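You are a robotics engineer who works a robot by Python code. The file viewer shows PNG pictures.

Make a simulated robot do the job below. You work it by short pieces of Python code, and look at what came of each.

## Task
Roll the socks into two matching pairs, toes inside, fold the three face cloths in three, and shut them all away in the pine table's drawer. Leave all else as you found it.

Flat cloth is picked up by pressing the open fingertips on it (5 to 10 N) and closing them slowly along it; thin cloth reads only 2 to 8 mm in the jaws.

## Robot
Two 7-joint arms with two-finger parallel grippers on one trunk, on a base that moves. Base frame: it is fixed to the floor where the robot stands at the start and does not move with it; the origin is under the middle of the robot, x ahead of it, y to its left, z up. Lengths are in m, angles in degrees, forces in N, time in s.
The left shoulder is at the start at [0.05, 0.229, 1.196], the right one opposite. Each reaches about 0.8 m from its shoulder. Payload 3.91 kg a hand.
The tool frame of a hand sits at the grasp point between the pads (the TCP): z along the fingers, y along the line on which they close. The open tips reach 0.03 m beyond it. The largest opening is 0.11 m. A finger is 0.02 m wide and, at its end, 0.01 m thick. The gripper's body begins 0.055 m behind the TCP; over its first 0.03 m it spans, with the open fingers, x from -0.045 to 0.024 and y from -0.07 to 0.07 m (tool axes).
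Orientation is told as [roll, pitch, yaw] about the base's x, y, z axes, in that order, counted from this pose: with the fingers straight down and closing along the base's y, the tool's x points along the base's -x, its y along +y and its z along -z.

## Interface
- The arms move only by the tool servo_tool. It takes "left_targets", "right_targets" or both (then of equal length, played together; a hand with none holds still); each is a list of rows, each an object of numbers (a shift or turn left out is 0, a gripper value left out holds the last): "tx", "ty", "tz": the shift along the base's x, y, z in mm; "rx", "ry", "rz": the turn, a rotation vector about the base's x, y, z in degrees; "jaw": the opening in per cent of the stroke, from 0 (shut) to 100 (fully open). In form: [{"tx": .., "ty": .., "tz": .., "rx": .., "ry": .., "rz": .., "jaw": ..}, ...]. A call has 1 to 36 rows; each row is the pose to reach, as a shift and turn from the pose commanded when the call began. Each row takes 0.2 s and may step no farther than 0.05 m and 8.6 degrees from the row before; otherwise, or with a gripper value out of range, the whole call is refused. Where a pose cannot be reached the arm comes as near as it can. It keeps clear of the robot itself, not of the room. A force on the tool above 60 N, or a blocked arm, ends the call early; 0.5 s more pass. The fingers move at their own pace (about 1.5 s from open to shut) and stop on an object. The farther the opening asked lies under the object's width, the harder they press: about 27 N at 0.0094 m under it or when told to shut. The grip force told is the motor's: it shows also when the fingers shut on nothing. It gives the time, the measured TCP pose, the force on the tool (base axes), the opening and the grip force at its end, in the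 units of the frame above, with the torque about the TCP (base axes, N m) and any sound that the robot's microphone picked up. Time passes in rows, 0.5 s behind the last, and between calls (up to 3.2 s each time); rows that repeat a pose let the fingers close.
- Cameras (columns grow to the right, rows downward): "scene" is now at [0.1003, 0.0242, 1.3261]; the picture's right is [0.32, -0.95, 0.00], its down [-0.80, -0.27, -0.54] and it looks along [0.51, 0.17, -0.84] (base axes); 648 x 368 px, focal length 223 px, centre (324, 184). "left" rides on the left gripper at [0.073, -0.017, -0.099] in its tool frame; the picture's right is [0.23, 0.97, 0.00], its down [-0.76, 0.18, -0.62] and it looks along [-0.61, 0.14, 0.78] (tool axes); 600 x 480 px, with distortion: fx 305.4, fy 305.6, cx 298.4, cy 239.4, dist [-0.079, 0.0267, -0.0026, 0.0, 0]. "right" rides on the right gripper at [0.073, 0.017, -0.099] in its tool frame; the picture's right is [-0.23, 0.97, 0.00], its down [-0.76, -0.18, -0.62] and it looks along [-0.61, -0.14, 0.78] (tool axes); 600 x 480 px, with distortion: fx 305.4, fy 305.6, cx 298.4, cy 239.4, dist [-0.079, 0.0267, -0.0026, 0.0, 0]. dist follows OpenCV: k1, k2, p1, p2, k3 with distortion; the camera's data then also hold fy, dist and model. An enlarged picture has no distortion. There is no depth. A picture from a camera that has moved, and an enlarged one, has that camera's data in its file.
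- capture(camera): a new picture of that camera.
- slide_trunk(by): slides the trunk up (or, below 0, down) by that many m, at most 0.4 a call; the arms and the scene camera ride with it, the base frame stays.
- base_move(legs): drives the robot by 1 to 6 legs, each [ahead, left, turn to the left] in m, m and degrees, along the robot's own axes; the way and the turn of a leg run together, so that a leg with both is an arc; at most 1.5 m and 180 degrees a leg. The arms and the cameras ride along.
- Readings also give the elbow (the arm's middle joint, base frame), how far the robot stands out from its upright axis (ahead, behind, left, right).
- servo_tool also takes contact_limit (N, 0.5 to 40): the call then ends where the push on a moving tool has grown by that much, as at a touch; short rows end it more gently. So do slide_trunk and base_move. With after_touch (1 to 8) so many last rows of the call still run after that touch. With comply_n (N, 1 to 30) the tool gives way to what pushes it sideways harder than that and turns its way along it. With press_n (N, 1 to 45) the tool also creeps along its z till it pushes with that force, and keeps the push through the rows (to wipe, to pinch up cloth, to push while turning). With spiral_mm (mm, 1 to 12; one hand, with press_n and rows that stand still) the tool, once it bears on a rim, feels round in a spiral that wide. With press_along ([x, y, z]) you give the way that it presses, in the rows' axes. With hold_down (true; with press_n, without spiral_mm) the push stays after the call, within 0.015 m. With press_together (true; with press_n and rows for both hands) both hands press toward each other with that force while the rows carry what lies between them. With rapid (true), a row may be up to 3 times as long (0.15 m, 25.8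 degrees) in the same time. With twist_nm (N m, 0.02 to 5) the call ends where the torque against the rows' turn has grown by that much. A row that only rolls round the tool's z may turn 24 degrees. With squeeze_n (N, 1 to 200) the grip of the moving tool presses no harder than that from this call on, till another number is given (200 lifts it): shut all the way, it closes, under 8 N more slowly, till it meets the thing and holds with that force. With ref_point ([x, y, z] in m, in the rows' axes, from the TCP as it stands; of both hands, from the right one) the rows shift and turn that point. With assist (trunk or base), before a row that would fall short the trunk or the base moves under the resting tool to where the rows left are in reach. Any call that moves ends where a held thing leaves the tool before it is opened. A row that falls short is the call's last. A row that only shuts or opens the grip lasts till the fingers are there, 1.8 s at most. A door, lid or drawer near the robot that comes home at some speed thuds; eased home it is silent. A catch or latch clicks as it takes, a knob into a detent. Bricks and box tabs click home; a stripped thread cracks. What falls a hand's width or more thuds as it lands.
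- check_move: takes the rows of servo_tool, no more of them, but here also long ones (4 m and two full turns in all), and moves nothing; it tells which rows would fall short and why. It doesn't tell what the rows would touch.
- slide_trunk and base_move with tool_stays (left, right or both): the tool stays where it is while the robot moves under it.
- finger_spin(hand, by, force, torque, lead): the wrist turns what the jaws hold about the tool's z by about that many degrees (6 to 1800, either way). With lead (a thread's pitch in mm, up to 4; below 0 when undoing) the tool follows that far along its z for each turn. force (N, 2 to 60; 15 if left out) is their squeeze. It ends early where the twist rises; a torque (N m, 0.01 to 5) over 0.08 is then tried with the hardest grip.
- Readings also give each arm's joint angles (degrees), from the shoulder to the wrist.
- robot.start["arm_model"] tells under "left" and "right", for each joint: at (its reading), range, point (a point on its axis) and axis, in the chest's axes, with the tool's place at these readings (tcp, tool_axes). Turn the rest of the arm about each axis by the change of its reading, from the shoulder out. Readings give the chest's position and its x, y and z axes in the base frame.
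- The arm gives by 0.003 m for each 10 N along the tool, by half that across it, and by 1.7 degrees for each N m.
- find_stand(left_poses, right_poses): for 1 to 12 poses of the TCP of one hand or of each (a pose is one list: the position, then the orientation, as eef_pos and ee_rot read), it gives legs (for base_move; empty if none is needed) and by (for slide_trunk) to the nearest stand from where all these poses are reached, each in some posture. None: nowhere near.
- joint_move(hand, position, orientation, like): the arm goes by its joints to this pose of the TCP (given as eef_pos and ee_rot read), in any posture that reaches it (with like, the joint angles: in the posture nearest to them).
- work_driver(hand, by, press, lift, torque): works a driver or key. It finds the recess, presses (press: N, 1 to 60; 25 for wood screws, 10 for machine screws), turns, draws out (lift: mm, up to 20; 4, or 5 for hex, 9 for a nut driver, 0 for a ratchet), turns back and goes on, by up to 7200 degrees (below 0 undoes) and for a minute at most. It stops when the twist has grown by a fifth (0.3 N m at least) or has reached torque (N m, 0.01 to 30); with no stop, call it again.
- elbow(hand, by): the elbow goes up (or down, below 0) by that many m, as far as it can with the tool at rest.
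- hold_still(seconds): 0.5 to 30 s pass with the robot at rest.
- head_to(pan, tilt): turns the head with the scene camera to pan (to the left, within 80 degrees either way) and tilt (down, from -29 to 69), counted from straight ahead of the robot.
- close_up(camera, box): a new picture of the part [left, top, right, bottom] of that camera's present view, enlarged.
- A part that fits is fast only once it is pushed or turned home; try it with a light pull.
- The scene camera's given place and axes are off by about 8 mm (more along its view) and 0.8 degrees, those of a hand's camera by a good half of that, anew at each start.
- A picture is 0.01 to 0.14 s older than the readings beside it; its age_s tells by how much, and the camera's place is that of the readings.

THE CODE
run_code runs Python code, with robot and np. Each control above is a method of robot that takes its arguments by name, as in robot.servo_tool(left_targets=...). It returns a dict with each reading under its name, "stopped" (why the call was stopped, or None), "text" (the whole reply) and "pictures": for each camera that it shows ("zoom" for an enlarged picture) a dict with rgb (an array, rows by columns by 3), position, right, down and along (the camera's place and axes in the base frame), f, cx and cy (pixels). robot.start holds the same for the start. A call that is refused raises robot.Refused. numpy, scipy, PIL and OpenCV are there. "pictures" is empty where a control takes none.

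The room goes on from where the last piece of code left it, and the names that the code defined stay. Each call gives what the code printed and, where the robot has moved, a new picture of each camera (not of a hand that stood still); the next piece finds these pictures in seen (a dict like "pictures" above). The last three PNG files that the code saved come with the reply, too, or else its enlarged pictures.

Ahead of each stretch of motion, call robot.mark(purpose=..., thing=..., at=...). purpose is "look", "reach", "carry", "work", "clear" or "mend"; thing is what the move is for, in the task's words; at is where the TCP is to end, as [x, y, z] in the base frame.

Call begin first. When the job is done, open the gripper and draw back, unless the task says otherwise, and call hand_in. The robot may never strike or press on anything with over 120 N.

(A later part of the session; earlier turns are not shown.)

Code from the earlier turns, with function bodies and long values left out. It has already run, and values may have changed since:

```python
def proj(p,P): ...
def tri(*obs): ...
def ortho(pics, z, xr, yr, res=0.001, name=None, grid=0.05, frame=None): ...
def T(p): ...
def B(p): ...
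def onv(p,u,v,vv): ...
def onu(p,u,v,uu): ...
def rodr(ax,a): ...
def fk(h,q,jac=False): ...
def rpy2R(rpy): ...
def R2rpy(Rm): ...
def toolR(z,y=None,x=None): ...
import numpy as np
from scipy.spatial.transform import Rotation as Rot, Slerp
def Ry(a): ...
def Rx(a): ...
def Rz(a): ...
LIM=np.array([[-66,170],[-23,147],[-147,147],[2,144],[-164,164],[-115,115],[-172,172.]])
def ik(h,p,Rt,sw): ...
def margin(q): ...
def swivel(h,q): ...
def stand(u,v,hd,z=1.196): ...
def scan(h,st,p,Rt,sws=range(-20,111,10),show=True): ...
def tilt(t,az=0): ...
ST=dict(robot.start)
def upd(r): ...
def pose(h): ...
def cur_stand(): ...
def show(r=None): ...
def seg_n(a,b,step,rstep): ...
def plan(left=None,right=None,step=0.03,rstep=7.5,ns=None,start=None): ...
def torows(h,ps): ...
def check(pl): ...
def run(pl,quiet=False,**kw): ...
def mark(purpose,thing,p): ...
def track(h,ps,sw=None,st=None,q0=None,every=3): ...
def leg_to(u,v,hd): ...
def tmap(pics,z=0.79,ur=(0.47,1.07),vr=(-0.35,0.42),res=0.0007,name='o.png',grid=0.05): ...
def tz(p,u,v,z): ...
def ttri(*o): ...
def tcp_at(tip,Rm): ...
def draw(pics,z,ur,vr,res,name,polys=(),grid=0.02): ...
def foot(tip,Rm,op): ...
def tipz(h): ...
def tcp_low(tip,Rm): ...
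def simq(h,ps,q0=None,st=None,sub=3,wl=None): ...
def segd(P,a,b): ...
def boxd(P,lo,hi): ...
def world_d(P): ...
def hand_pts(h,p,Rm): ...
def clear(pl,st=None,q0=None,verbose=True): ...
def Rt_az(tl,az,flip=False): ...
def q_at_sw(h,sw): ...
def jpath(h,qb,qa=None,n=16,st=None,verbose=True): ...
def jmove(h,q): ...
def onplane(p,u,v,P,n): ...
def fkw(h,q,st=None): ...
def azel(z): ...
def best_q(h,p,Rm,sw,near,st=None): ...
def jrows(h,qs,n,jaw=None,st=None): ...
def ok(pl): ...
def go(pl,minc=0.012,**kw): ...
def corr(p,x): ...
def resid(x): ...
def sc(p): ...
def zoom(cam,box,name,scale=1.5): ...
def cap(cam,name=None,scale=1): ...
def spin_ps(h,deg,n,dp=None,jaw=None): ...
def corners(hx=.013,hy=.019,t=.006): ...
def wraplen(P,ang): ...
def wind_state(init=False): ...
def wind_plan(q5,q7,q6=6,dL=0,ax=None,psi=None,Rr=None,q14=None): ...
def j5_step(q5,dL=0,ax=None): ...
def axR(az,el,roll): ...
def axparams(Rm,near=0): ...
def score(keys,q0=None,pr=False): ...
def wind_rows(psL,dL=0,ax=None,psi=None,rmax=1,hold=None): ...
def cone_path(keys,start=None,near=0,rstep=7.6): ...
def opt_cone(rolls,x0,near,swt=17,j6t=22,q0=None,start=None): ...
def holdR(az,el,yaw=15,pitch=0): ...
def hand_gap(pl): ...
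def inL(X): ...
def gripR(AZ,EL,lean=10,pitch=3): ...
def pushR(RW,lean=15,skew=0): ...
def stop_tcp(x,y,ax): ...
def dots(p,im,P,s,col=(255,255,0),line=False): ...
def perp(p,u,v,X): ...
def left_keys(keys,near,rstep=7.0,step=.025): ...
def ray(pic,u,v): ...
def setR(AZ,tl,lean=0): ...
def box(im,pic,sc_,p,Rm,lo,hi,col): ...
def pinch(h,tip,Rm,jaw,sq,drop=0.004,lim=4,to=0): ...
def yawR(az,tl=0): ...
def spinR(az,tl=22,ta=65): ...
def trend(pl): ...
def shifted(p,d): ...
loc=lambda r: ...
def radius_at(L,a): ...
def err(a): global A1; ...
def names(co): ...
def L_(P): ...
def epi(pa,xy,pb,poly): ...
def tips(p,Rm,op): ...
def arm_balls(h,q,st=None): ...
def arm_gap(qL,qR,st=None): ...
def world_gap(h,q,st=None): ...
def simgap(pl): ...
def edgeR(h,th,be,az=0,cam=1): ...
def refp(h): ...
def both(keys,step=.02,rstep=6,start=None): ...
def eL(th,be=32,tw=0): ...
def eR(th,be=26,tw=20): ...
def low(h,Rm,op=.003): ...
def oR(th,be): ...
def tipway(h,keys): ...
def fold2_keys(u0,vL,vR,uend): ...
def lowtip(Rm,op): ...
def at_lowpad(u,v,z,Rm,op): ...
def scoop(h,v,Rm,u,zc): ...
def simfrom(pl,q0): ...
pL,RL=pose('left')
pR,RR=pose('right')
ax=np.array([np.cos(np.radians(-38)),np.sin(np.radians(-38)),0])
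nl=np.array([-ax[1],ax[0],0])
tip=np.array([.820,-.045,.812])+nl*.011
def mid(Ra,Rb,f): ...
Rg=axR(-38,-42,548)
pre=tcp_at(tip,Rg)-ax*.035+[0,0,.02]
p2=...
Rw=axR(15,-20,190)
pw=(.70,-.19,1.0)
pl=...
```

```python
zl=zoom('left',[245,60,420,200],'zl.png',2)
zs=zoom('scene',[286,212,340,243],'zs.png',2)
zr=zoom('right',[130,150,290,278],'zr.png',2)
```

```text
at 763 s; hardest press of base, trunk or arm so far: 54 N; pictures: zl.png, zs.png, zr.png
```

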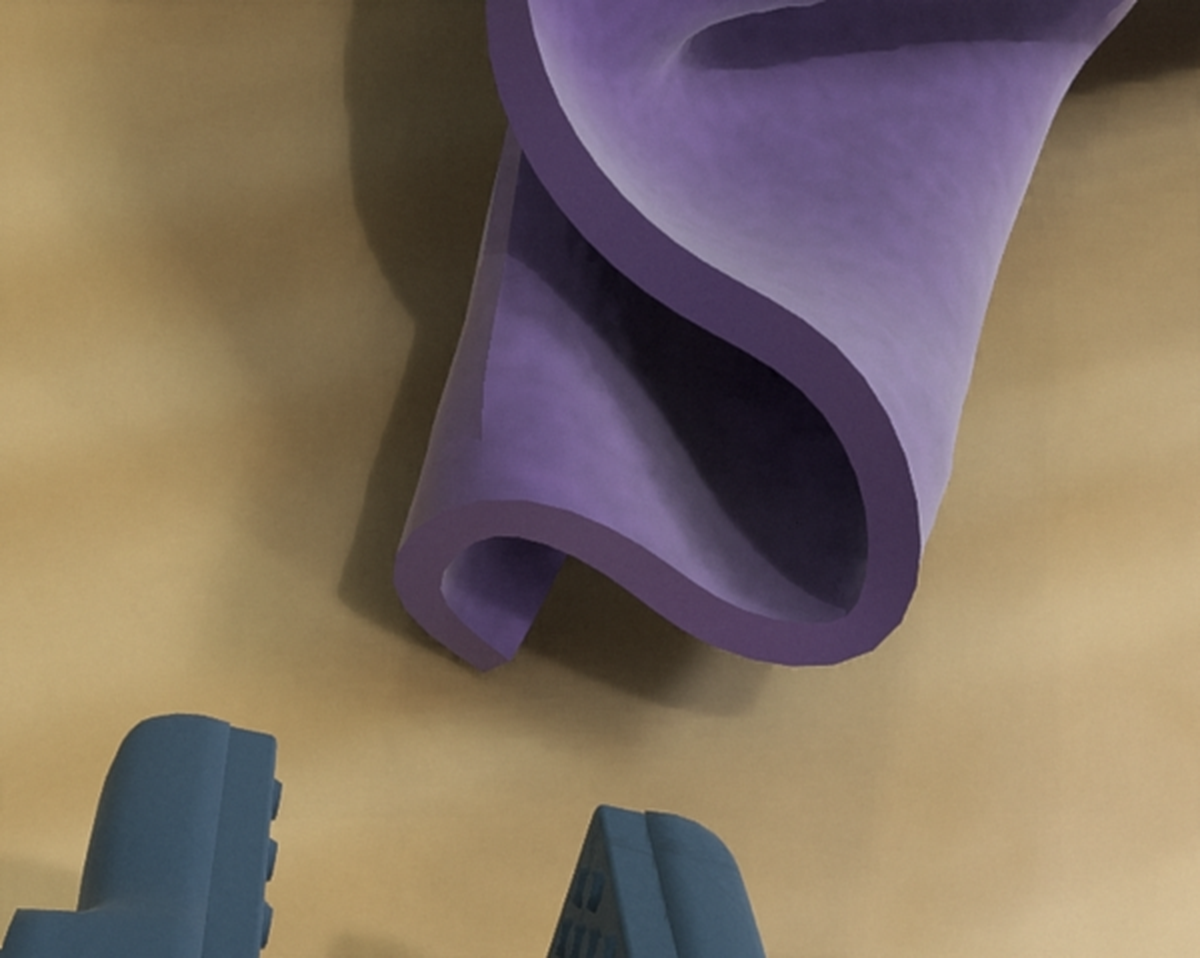

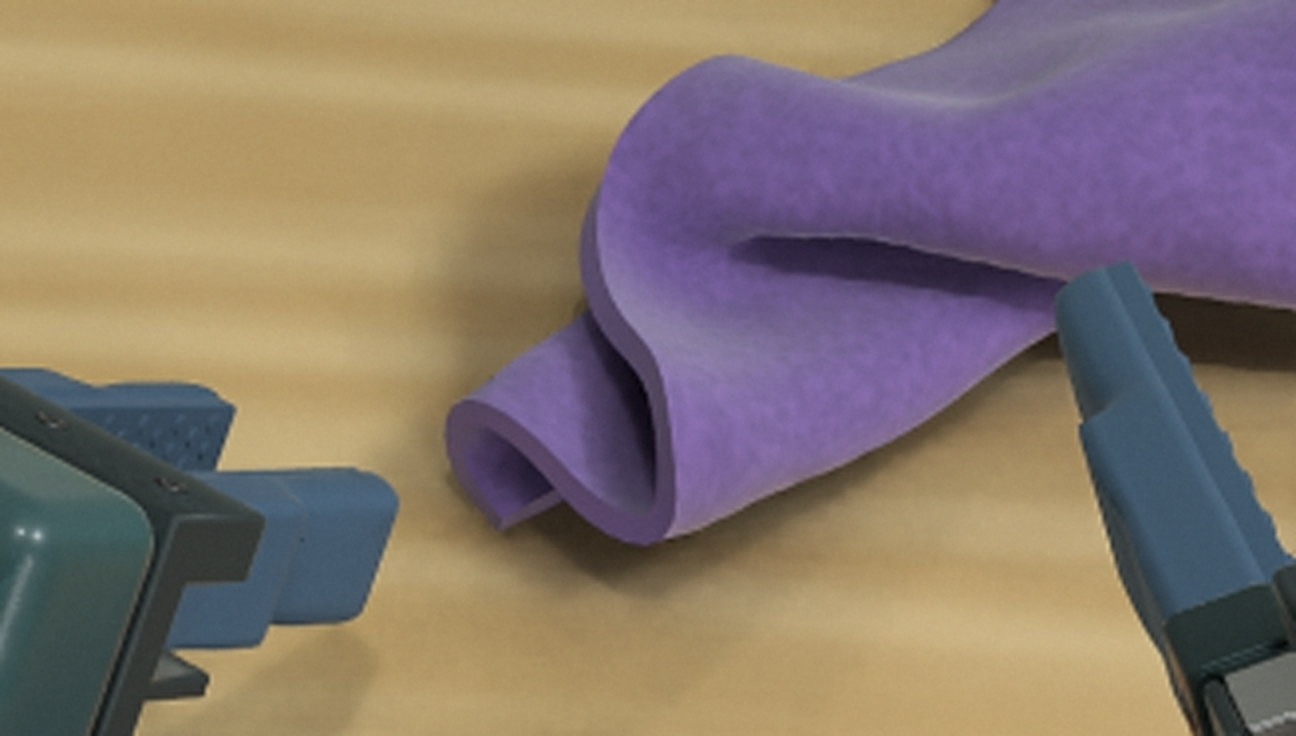

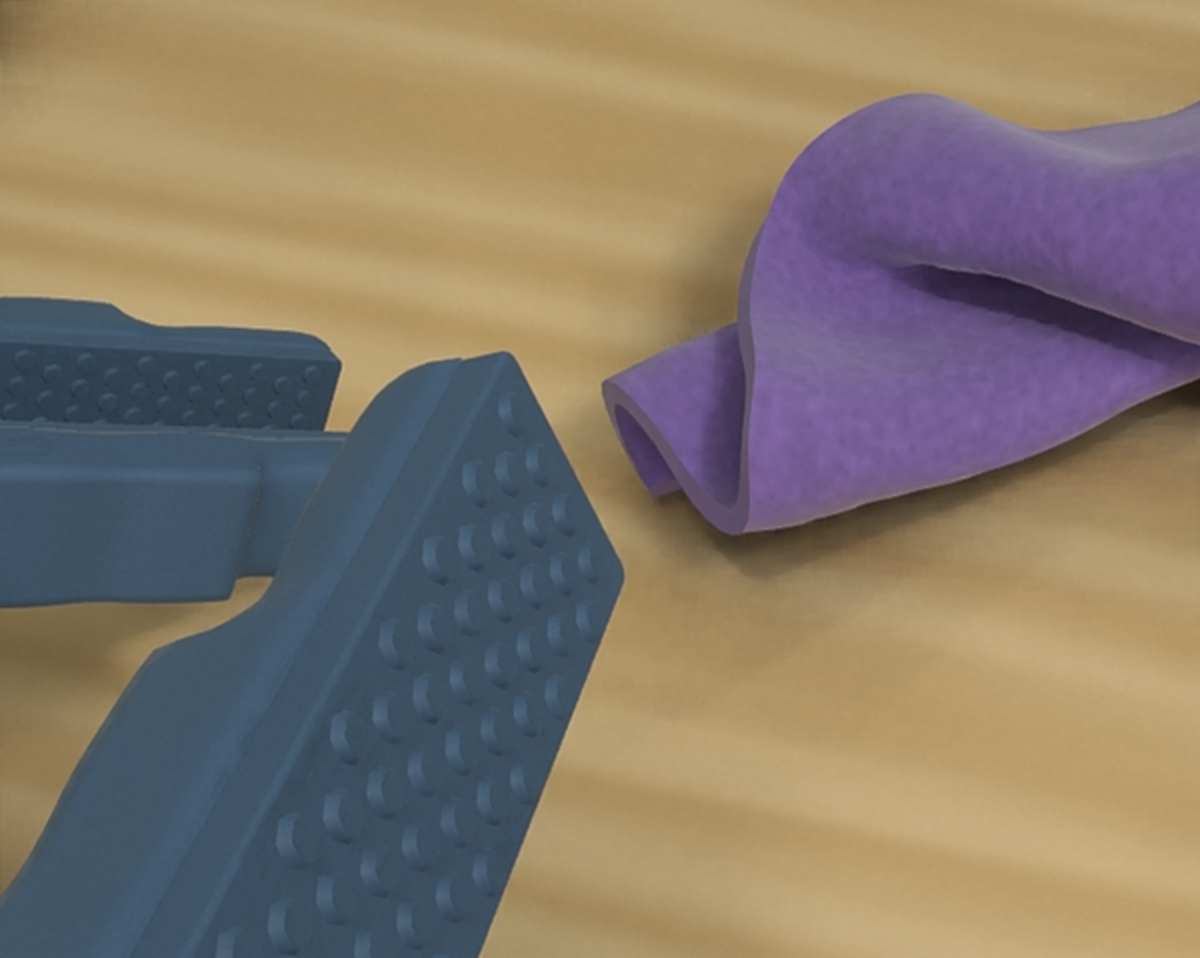

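```python
pL,RL=pose('left'); o=ST['left_opening']/2
print('model finger tips', [np.round(pL+RL@np.array([.01,s*o,.03]),4) for s in (1,-1)])
print('left fingertip', ttri((zl,275/2,738/2),(zs,235/2,407/2)), ttri((zl,275/2,738/2),(zr,342/2,362/2)))
print('corner', ttri((zl,487/2,670/2),(zs,502/2,531/2)), ttri((zl,487/2,670/2),(zr,653/2,497/2)), tz(zl,487/2,670/2,.801).round(4))
outer=np.array([(502,531),(465,490),(446,445),(450,410),(468,399),(500,412),(540,450),(590,495),(625,512)])/2
inner=np.array([(515,512),(490,490),(475,450),(485,430),(505,440),(545,480),(590,525),(645,545),(672,525)])/2
for xy in [(440,640),(397,580),(430,520),(500,499),(570,510),(650,553),(730,600),(800,620)]:
    print('o',xy,epi(zl,np.array(xy)/2,zs,outer))
for xy in [(460,615),(441,580),(490,537),(565,553),(640,598),(720,650),(810,665),(890,635)]:
    print('i',xy,epi(zl,np.array(xy)/2,zs,inner))
print('edge on',tz(zl,565/2,555/2,.803).round(4),tz(zl,512/2,660/2,.803).round(4))
print('ridge',tz(zl,510/2,130/2,.826).round(4),tz(zl,420/2,520/2,.826).round(4))
```

```text
model finger tips [array([ 0.7994, -0.0271,  0.8399]), array([ 0.8107, -0.0094,  0.8378])]
left fingertip (array([ 0.8076, -0.0073,  0.8428]), np.float64(0.0041)) (array([ 0.8101, -0.0097,  0.8452]), np.float64(0.0001))
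corner (array([ 0.8182, -0.0432,  0.8032]), np.float64(0.0038)) (array([ 0.8205, -0.0449,  0.8062]), np.float64(0.0002)) [ 0.8217 -0.0473  0.801 ]
o (440, 640) (array([ 0.8193, -0.0337,  0.8232]), np.float64(0.0))
o (397, 580) (array([ 0.8266, -0.0346,  0.818 ]), np.float64(0.0))
o (430, 520) (array([ 0.8306, -0.0402,  0.8139]), np.float64(0.0017))
o (500, 499) (array([ 0.8266, -0.042 ,  0.821 ]), np.float64(0.0034))
o (570, 510) (array([ 0.821 , -0.0428,  0.8287]), np.float64(0.0039))
o (650, 553) (array([ 0.8144, -0.0442,  0.8353]), np.float64(0.0033))
o (730, 600) (array([ 0.8077, -0.0449,  0.8424]), np.float64(0.0027))
o (800, 620) (array([ 0.8031, -0.0454,  0.8484]), np.float64(0.0029))
i (460, 615) (array([ 0.8235, -0.0407,  0.8138]), np.float64(0.0))
i (441, 580) (array([ 0.8413, -0.0618,  0.7693]), np.float64(0.0))
i (490, 537) (array([ 0.8412, -0.0654,  0.7746]), np.float64(0.0016))
i (565, 553) (array([ 0.8332, -0.0665,  0.7853]), np.float64(0.0021))
i (640, 598) (array([ 0.8242, -0.0671,  0.7956]), np.float64(0.0014))
i (720, 650) (array([ 0.8151, -0.0675,  0.8056]), np.float64(0.0005))
i (810, 665) (array([ 0.8084, -0.0687,  0.8151]), np.float64(0.0013))
i (890, 635) (array([ 0.8052, -0.0703,  0.8223]), np.float64(0.0036))
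edge on [ 0.8292 -0.0583  0.803 ] [ 0.8214 -0.0491  0.803 ]
ridge [ 0.857  -0.0558  0.826 ] [ 0.828  -0.0348  0.826 ]
at 763 s; hardest press of base, trunk or arm so far: 54 N; pictures: none, as the robot has not moved
```

```python
ax=np.array([np.cos(np.radians(-40)),np.sin(np.radians(-40)),0]); nl=np.array([-ax[1],ax[0],0])
C0=np.array([.8217,-.0473,.801]); off=C0-np.array([.8205,-.0449,.8062])
def loc(X): d=X+off-C0; return np.round([d@ax*1e3,d@nl*1e3,d[2]*1e3],1)
outer=np.array([(653,497),(625,450),(603,385),(612,378),(645,400),(680,450),(710,492),(735,512)])/2
inner=np.array([(655,490),(630,450),(615,410),(622,402),(650,435),(680,485),(705,515),(735,533),(750,525)])/2
for xy in [(440,640),(397,580),(430,520),(500,499),(570,510),(650,553),(730,600),(800,620)]:
    X,e=epi(zl,np.array(xy)/2,zr,outer); print('o',xy,loc(X),e)
for xy in [(510,658),(460,615),(441,580),(490,537),(565,553),(640,598),(720,650),(810,665),(890,635)]:
    X,e=epi(zl,np.array(xy)/2,zr,inner); print('i',xy,loc(X),e)
print('plane')
for xy in [(510,658),(460,615),(441,580),(490,537),(565,553),(640,598),(720,650),(810,665)]:
    X=onplane(zl,xy[0]/2,xy[1]/2,C0,ax); print(xy,loc(X-off))
```

```text
o (440, 640) [0.4 4.9 0.6] 0.0
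o (397, 580) [ 1.2 11.   6. ] 0.0
o (430, 520) [7.8 9.8 5.9] 0.0
o (500, 499) [ 2.5  7.3 21.7] 0.0
o (570, 510) [ 1.2  2.7 26.5] 0.0
o (650, 553) [-0.3 -4.2 27.6] 0.0
o (730, 600) [  6.3 -15.2  15.4] 0.0
o (800, 620) [ -2.6 -16.   31.1] 0.0
i (510, 658) [ 0.6 -1.   2.6] 0.0002
i (460, 615) [0.8 4.8 5.3] 0.0
i (441, 580) [1.5 7.8 8.6] 0.0
i (490, 537) [ 2.2  6.3 16.5] 0.0
i (565, 553) [ 0.8  0.9 21.2] 0.0
i (640, 598) [-0.6 -6.  21.6] 0.0
i (720, 650) [ -1.  -14.2  19.8] 0.0
i (810, 665) [ -2.  -19.9  25.1] 0.0003
i (890, 635) [ -2.4 -22.4  33.6] 0.0
plane
(510, 658) [-0.  -0.9  3.9]
(460, 615) [-0.   5.3  7.6]
(441, 580) [-0.   8.5 11.9]
(490, 537) [-0.   7.2 21.3]
(565, 553) [-0.   1.3 23.5]
(640, 598) [ 0.  -6.3 21.7]
(720, 650) [ -0.  -15.   19.1]
(810, 665) [  0.  -21.9  22.5]
at 763 s; hardest press of base, trunk or arm so far: 54 N; pictures: none, as the robot has not moved
```

```python
Rg=axR(-41,-41,548)
def atC(a,n,z=.8015,op=.024):
    p=C0+ax*a+nl*n; lo=lowtip(Rg,op); t=p-.03*Rg[:,2]; t[2]=z-lo[2]; return t
pl=plan(left=[(atC(-.015,.008,.806),Rg,22),(atC(-.004,.008),Rg,22),(atC(.016,.007),Rg,22)],step=.008)
print([np.round(x[0],3) for x in pl['left']])
r=go(pl,minc=.01)
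print(tipz('left'))
```

```text
[array([ 0.786, -0.005,  0.847]), array([ 0.79 , -0.009,  0.843]), array([ 0.794, -0.013,  0.839]), array([ 0.798, -0.017,  0.835]), array([ 0.802, -0.02 ,  0.833]), array([ 0.807, -0.024,  0.831]), array([ 0.812, -0.028,  0.831]), array([ 0.816, -0.033,  0.831]), array([ 0.821, -0.037,  0.831])]
  left clear (0.025, 'body', 'table', 5) margin 9 err 0.000 end q [ 47 -14   6  20  36 -38 116] E [0.44 0.07 1.09]
9 rows; every row is in reach
left p [ 0.822  -0.0366  0.8305] z [ 0.57 -0.5  -0.66] x [ 0.58 -0.32  0.75] open 0.0241 grip 0.1 F [-0.6 -0.9 -1.5] q [ 47 -14   7  19  36 -37 115] E [0.444 0.072 1.089] sw -17
right p [ 0.7011 -0.1908  0.9982] z [ 0.91  0.25 -0.34] x [0.27 0.25 0.93] open 0.0998 grip 0.0 F [-1.7  1.8 -1.8] q [  72   44 -115  118  -18  -72  -80] E [ 0.534 -0.507  1.196] sw 99
t 765.1 chest [ 0.191  -0.1307  1.2784] hd [0.2177, -0.0772, 25.6] out [0.68, 0.3, 0.3, 0.5]
  > left joints allow a turn about the tool's z of: [290.0, -60.0]
  > hardest press of base, trunk or arm so far: 54 N
  > stops so far: 1
0.801000226813828
at 765 s; hardest press of base, trunk or arm so far: 54 N; pictures: scene, left
```

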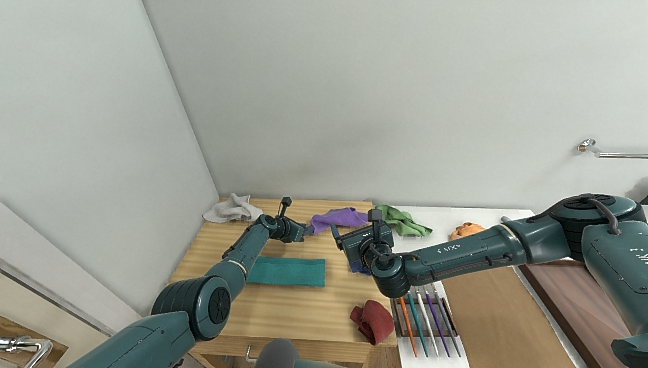

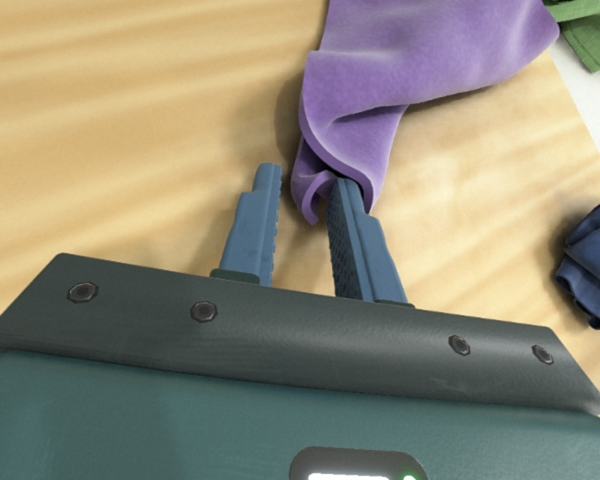

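```python
zl=zoom('left',[245,120,420,260],'zl.png',2)
zs=zoom('scene',[290,212,344,243],'zs.png',2)
zr=zoom('right',[170,150,300,254],'zr.png',2)
```

```text
at 765 s; hardest press of base, trunk or arm so far: 54 N; pictures: zl.png, zs.png, zr.png
```

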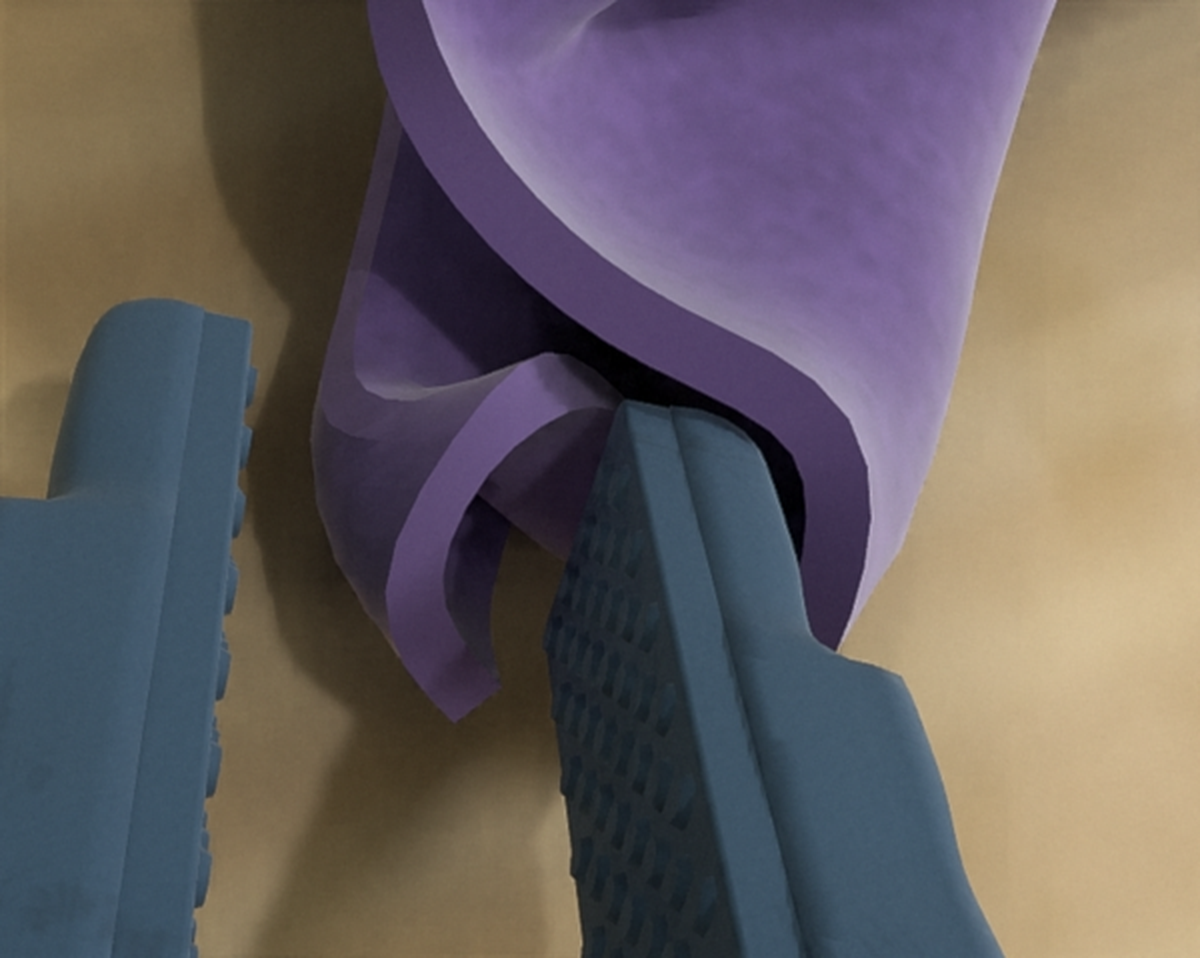

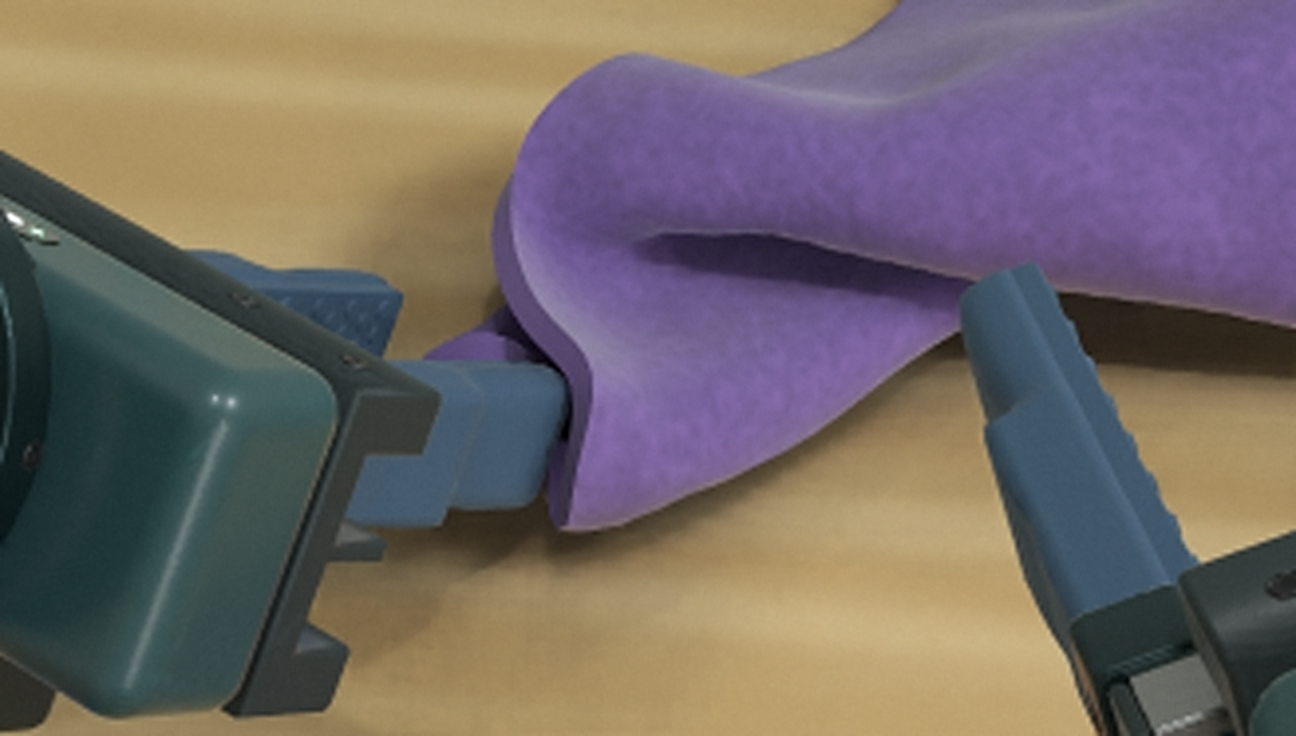

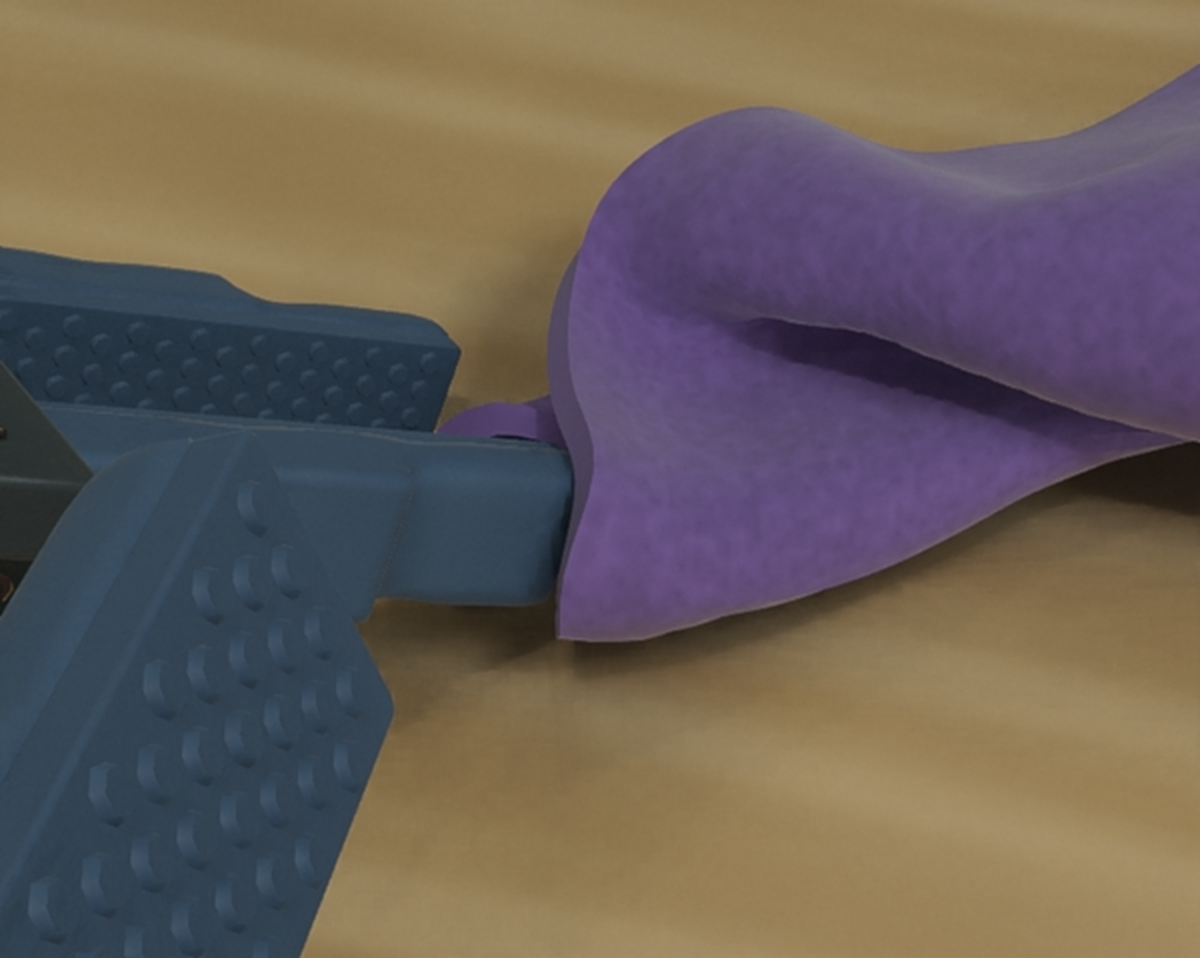

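```python
pL,RL=pose('left')
def intool(X): return np.round(RL.T@(X-pL)*1e3,1)
for xy in [(455,720),(497,688),(385,600),(430,470),(550,355),(315,450),(500,540)]:
    print(xy,[ (z,intool(tz(zl,xy[0]/2,xy[1]/2,z))) for z in (.803,.81,.817)])
print('finger tip corners', [intool(onplane(zl,x/2,y/2,pL+RL@np.array([0,.012,0]),RL[:,1])) for x,y in ((622,402),(545,630))])
print(epi(zl,(430/2,470/2),zr,np.array([(440,432),(470,412),(505,404),(550,415)])/2))
X,_=epi(zl,(500/2,390/2),zr,np.array([(440,432),(470,412),(505,404),(550,415)])/2); print(intool(X+off))
```

```text
(455, 720) [(0.803, array([-14.6,  11.2,  27.1])), (0.81, array([-10.4,   9.9,  21.1])), (0.817, array([-6.2,  8.6, 15. ]))]
(497, 688) [(0.803, array([-12.7,  14.2,  29.7])), (0.81, array([-8.6, 12.7, 23.5])), (0.817, array([-4.5, 11.2, 17.3]))]
(385, 600) [(0.803, array([-8.8,  4.4, 32.7])), (0.81, array([-4.8,  3.4, 26.3])), (0.817, array([-0.9,  2.4, 20. ]))]
(430, 470) [(0.803, array([-1.7,  6.3, 41.1])), (0.81, array([ 1.9,  5.2, 34.3])), (0.817, array([ 5.5,  4.2, 27.6]))]
(550, 355) [(0.803, array([ 5.4, 14.5, 50.5])), (0.81, array([ 8.7, 13.1, 43.3])), (0.817, array([11.9, 11.6, 36.1]))]
(315, 450) [(0.803, array([-1.4, -2.8, 39.9])), (0.81, array([ 2.2, -3.4, 33.2])), (0.817, array([ 5.8, -4.1, 26.5]))]
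(500, 540) [(0.803, array([-5. , 12.7, 38.4])), (0.81, array([-1.2, 11.3, 31.8])), (0.817, array([ 2.6,  9.9, 25.2]))]
finger tip corners [array([20.3, 12. , 13.3]), array([ 3.7, 12. , 12.8])]
(array([ 0.8365, -0.05  ,  0.8291]), np.float64(0.0))
[13.2  6.8 26.3]
at 765 s; hardest press of base, trunk or arm so far: 54 N; pictures: none, as the robot has not moved
```

```python
Rg2=axR(-39,-39,548)
Rg_=Rg; Rg=Rg2
pl=plan(left=[(atC(.029,.006,.801),Rg,22)],step=.005)
r=go(pl,minc=.01)
if r: print(tipz('left')); zl=zoom('left',[245,120,420,260],'zl.png',2); zs=zoom('scene',[290,212,344,243],'zs.png',2)
```

```text
left clear (0.021, 'body', 'table', 2) margin 6 err 0.003 end q [ 51 -15   9  12  40 -31 110] E [0.45 0.07 1.1 ]
3 rows; every row is in reach
left p [ 0.8285 -0.0479  0.8319] z [ 0.6  -0.49 -0.63] x [ 0.57 -0.29  0.77] open 0.0241 grip 0.0 F [-0.6 -1.5 -1.2] q [ 54 -14  12   5  41 -29 106] E [0.465 0.076 1.117] sw 159
right p [ 0.7014 -0.1909  0.998 ] z [ 0.91  0.25 -0.34] x [0.27 0.25 0.93] open 0.0998 grip 0.0 F [-1.8  1.  -1.8] q [  72   44 -115  118  -18  -72  -80] E [ 0.534 -0.507  1.196] sw 99
t 766.6 chest [ 0.1911 -0.1304  1.2774] hd [0.2177, -0.0772, 25.6] out [0.68, 0.3, 0.3, 0.5]
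  > left joints allow a turn about the tool's z of: [0.0, 0.0]
  > hardest press of base, trunk or arm so far: 54 N
  > stops so far: 1
0.8029143449523523
at 767 s; hardest press of base, trunk or arm so far: 54 N; pictures: scene, left, zl.png, zs.png
```

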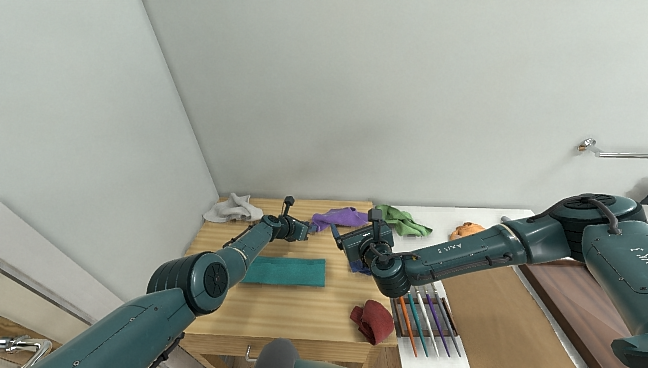

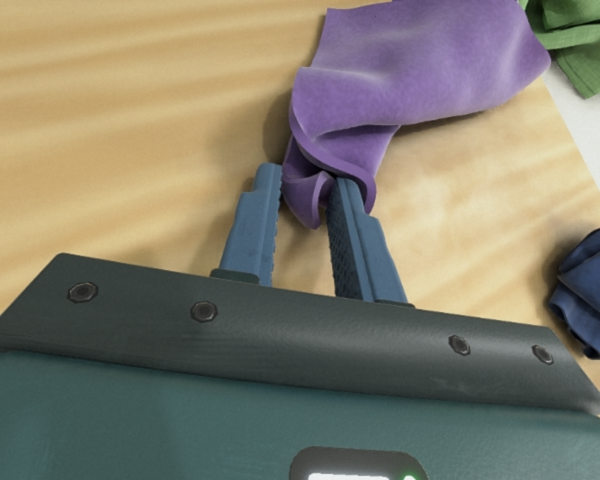

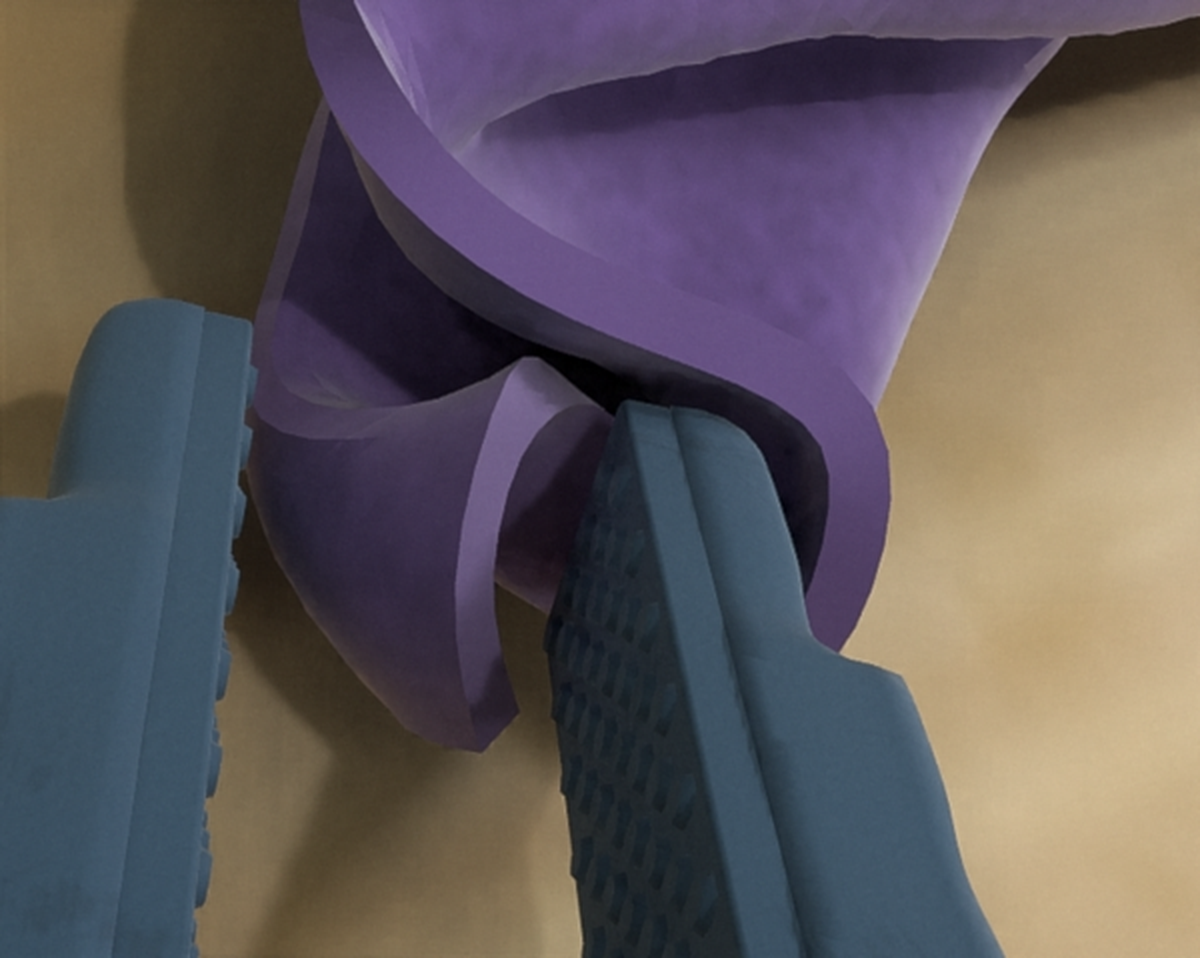

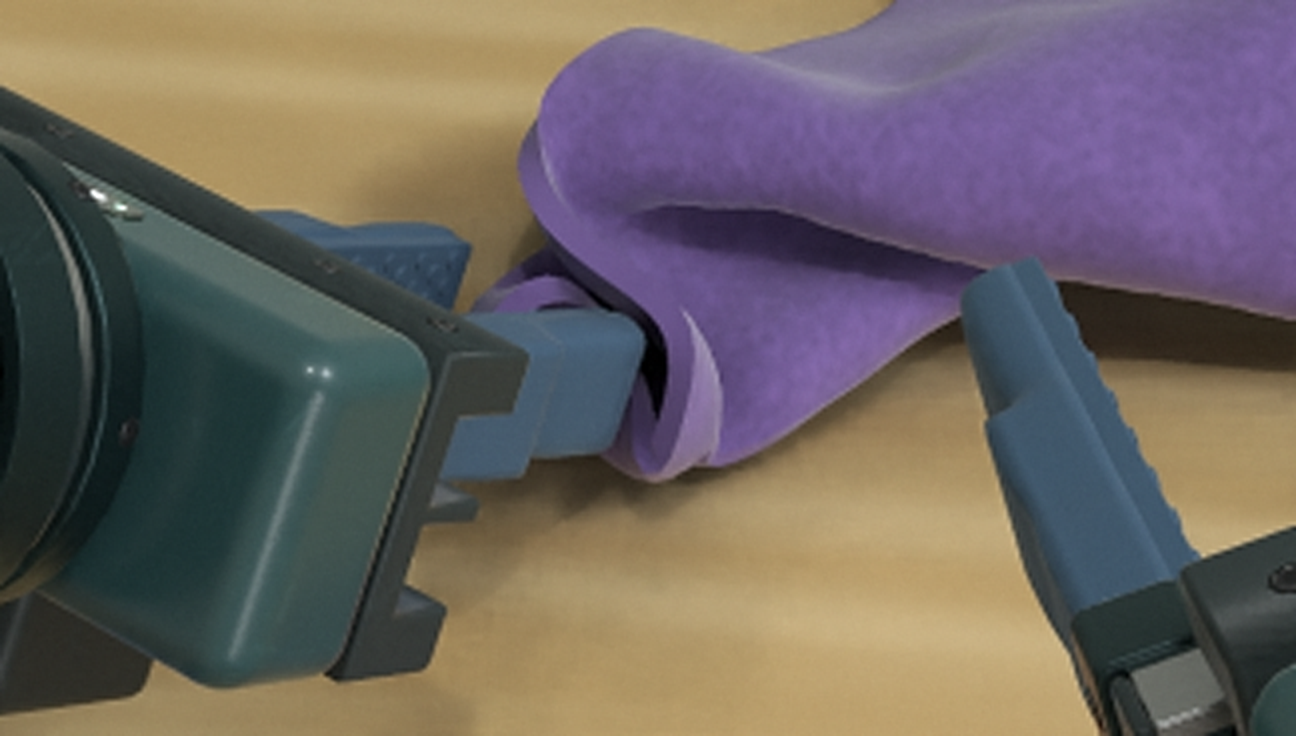

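```python
pL,RL=pose('left')
pl=plan(left=[(pL+[0,0,-.001],RL,10),(None,None,0),(None,None,0)],ns=[2,2,2])
r=run(pl,squeeze_n=16)
zl=zoom('left',[235,120,410,260],'zl.png',2)
```

```text
left p [ 0.8278 -0.0468  0.8308] z [ 0.6  -0.49 -0.63] x [ 0.57 -0.29  0.77] open 0.0032 grip 16.1 F [-0.7 -1.6 -0.9] q [ 53 -11 -40   9  87 -27 113] E [0.46  0.076 1.109] sw 30
right p [ 0.7013 -0.191   0.9977] z [ 0.91  0.25 -0.34] x [0.27 0.25 0.93] open 0.0998 grip 0.1 F [-1.8  1.3 -1.8] q [  72   44 -115  118  -18  -72  -80] E [ 0.534 -0.507  1.196] sw 99
t 770.5 chest [ 0.1909 -0.1304  1.2776] hd [0.2177, -0.0772, 25.6] out [0.67, 0.3, 0.3, 0.5]
  > left_mean force: [-0.05, -1.43, -0.85]
  > right_mean force: [-2.13, 0.8, -1.81]
  > left joints allow a turn about the tool's z of: [0.0, 0.0]
  > hardest press of base, trunk or arm so far: 54 N
  > stops so far: 1
at 770 s; hardest press of base, trunk or arm so far: 54 N; pictures: scene, left, zl.png
```

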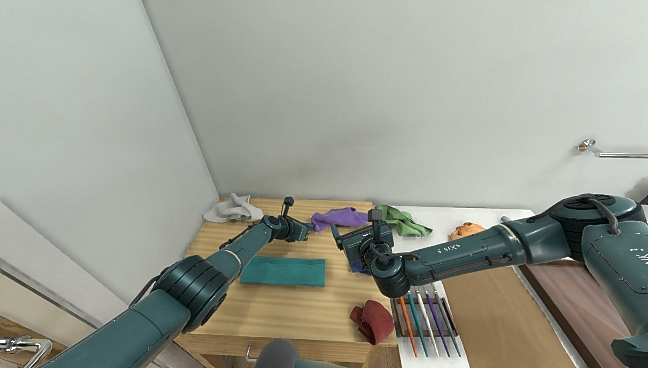

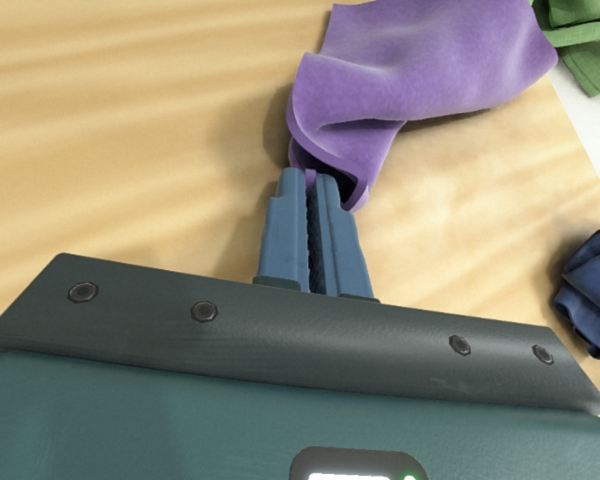

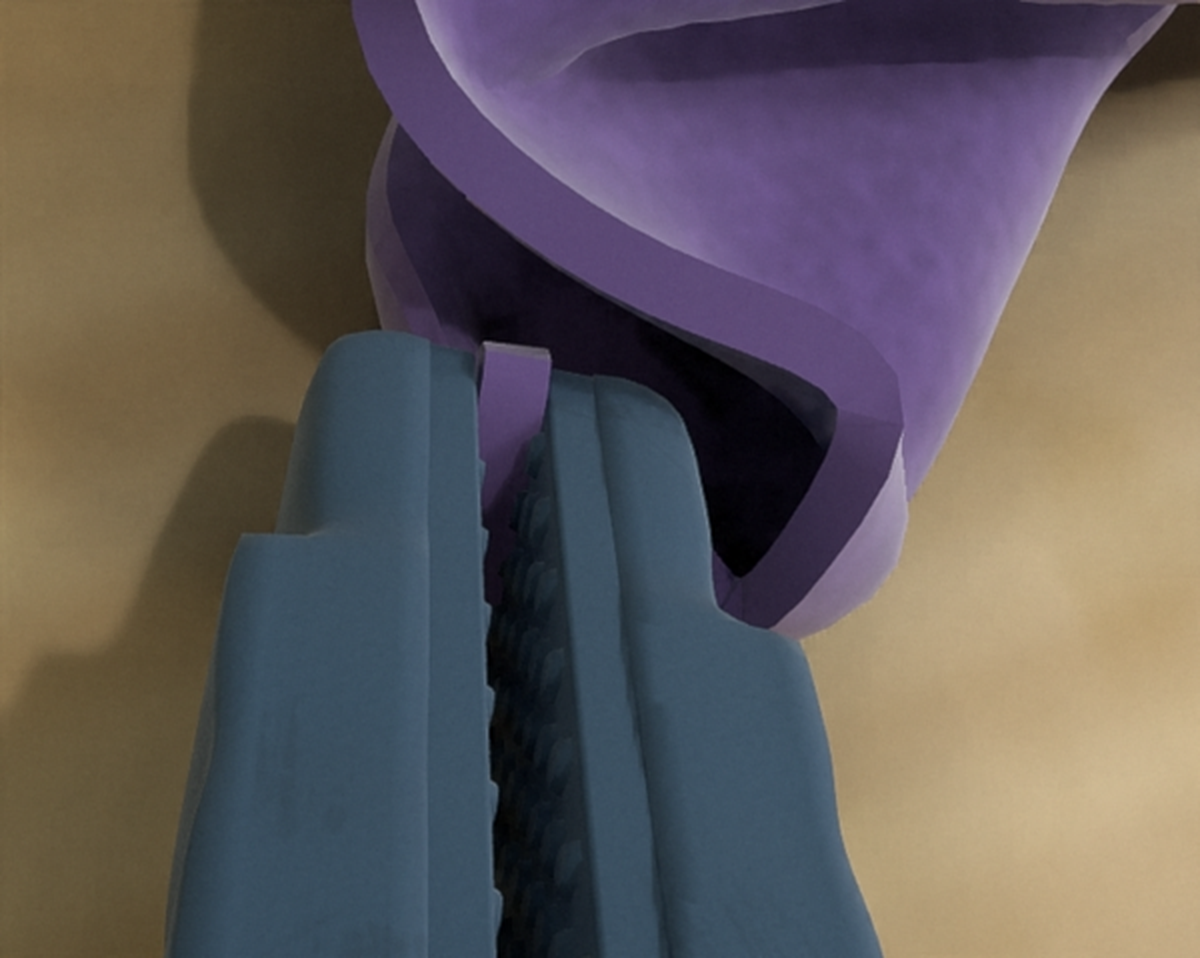

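```python
pL,RL=pose('left'); print(axparams(RL,540))
Rh=axR(0,-40,470); th_=np.array([.82,-.03,1.17])
keys=[(pL+[-.012,.004,.04],-36,-39,546),(np.array([.80,-.04,.98]),-22,-40,520),(tcp_at(th_,Rh),0,-40,470)]
pl={'left':left_keys(keys,540)}
simgap(pl); hand_gap(pl); _=check(pl)
w,o=clear(pl,verbose=False)
for x in o['left'][::2]: print(np.round(x[0]).astype(int),np.round(x[1],2),round(swivel('left',x[0])))
p2=plan(left=[((.626,.115,1.115),eL(45),0),((.55,.115,1.075),eL(40),0)],start={'left':pl['left'][-1][:2]})
_=clear(p2,q0={'left':o['left'][-1][0]})
```

```text
(np.float64(-38.89458762154856), np.float64(-39.357441428052695), np.float64(547.8035877756688))
  left clear (0.043, 'body', 'table', 0) margin 2 err 0.005 end q [ 66   5 -50  87  21 -87 153] E [0.48 0.17 1.16]
  arm gap 0.079 at 7
Traceback (most recent call last):
  File "code334", line 5, in <module>
    simgap(pl); hand_gap(pl); _=check(pl)
                ~~~~~~~~^^^^
  File "code59", line 11, in hand_gap
    d=[cdist(pts('left',*a[:2]),pts('right',*b[:2])).min() for a,b in zip(pl['left'],pl['right'])]; print('hand gap',round(min(d),3),int(np.argmin(d))); return min(d)
                                                                                     ~~^^^^^^^^^
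KeyError: 'right'
at 770 s; hardest press of base, trunk or arm so far: 54 N; pictures: none, as the robot has not moved
```

```python
w,o=clear(pl,verbose=False)
for x in o['left'][::2]: print(np.round(x[0]).astype(int),np.round(x[1],2),round(swivel('left',x[0])),round(x[3],4))
p2=plan(left=[((.626,.115,1.115),eL(45),0),((.55,.115,1.075),eL(40),0)],start={'left':pl['left'][-1][:2]})
_=clear(p2,q0={'left':o['left'][-1][0]}); print(LIM)
_=check(pl)
```

```text
[ 48   1 -58  36  73 -25 148] [0.44 0.13 1.08] 48 0.0039
[ 46   7 -58  53  51 -31 170] [0.42 0.16 1.07] 48 0.0003
[ 41   6 -46  64  34 -42 170] [0.41 0.16 1.05] 35 0.0003
[ 40   5 -43  73  25 -50 170] [0.4  0.15 1.05] 31 0.0003
[ 42   6 -43  79  21 -57 170] [0.41 0.16 1.06] 32 0.0003
[ 46   7 -45  83  19 -64 168] [0.42 0.16 1.07] 35 0.0003
[ 51   7 -47  86  18 -71 165] [0.44 0.17 1.09] 38 0.0003
[ 56   7 -48  87  19 -78 160] [0.46 0.17 1.12] 42 0.0003
[ 62   6 -50  87  20 -84 156] [0.47 0.17 1.15] 45 0.0003
  left clear (-0.069, 'upper', 'wall', 10) margin 11 err 0.001 end q [ 14  64 -23 133  72 -53 115] E [0.2  0.38 1.14]
[[ -66.  170.]
 [ -23.  147.]
 [-147.  147.]
 [   2.  144.]
 [-164.  164.]
 [-115.  115.]
 [-172.  172.]]
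18 rows; every row is in reach
at 770 s; hardest press of base, trunk or arm so far: 54 N; pictures: scene
```

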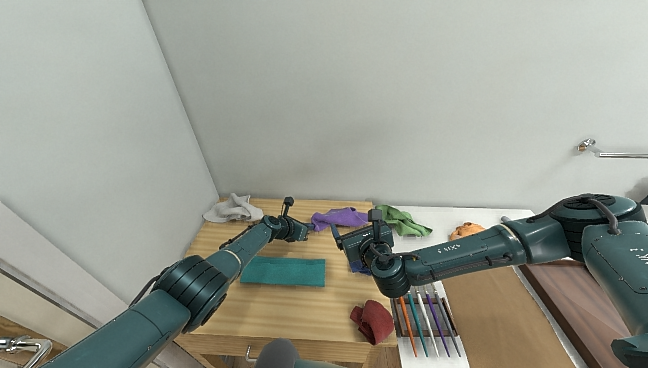

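```python
keys=[(pL+[-.012,.004,.04],-36,-39,532),(np.array([.80,-.04,.98]),-22,-40,497),(tcp_at(th_,Rh),0,-40,470)]
pl={'left':left_keys(keys,540)}
simgap(pl)
mark('work','purple face cloth',tcp_at(th_,Rh))
r=go(pl)
```

```text
left clear (0.041, 'body', 'table', 0) margin 5 err 0.003 end q [ 74  11 -63  87  31 -82 162] E [0.49 0.2  1.2 ]
  arm gap 0.090 at 10
  left clear (0.041, 'body', 'table', 0) margin 5 err 0.003 end q [ 74  11 -63  87  31 -82 162] E [0.49 0.2  1.2 ]
19 rows; every row is in reach
left p [ 0.7985 -0.0298  1.1883] z [ 0.77 -0.01 -0.64] x [ 0.22 -0.94  0.27] open 0.003 grip 15.5 F [-0.5 -1.6 -0.2] q [ 64   4 -48  86  19 -87 151] E [0.48  0.162 1.155] sw 44
right p [ 0.7013 -0.1909  0.9977] z [ 0.91  0.25 -0.34] x [0.27 0.25 0.93] open 0.0998 grip 0.2 F [-1.6  1.6 -2.1] q [  72   44 -115  118  -18  -72  -80] E [ 0.534 -0.507  1.196] sw 99
t 774.8 chest [ 0.191  -0.1303  1.2775] hd [0.2177, -0.0772, 25.6] out [0.65, 0.3, 0.31, 0.5]
  > left joints allow a turn about the tool's z of: [360.0, -50.0]
  > hardest press of base, trunk or arm so far: 54 N
  > stops so far: 1
at 775 s; hardest press of base, trunk or arm so far: 54 N; pictures: scene, left
```

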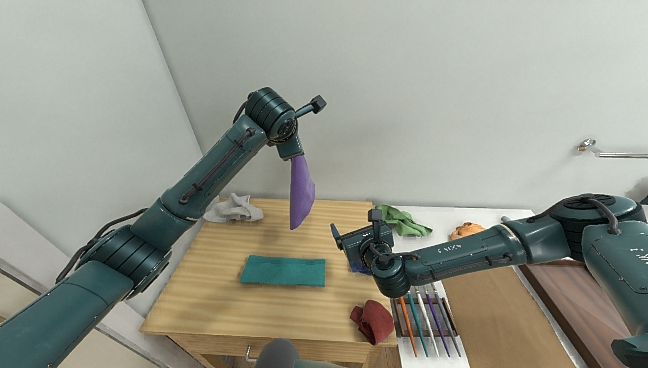

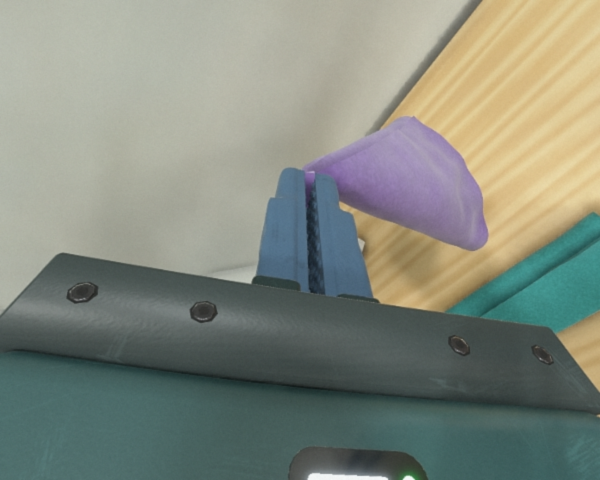

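```python
zs=zoom('scene',[222,145,382,236],'zs.png',2)
zl=zoom('left',[285,95,505,271],'zl.png',2)
zr=cap('right','zr.png',2)
```

```text
at 779 s; hardest press of base, trunk or arm so far: 54 N; pictures: zs.png, zl.png, zr.png
```

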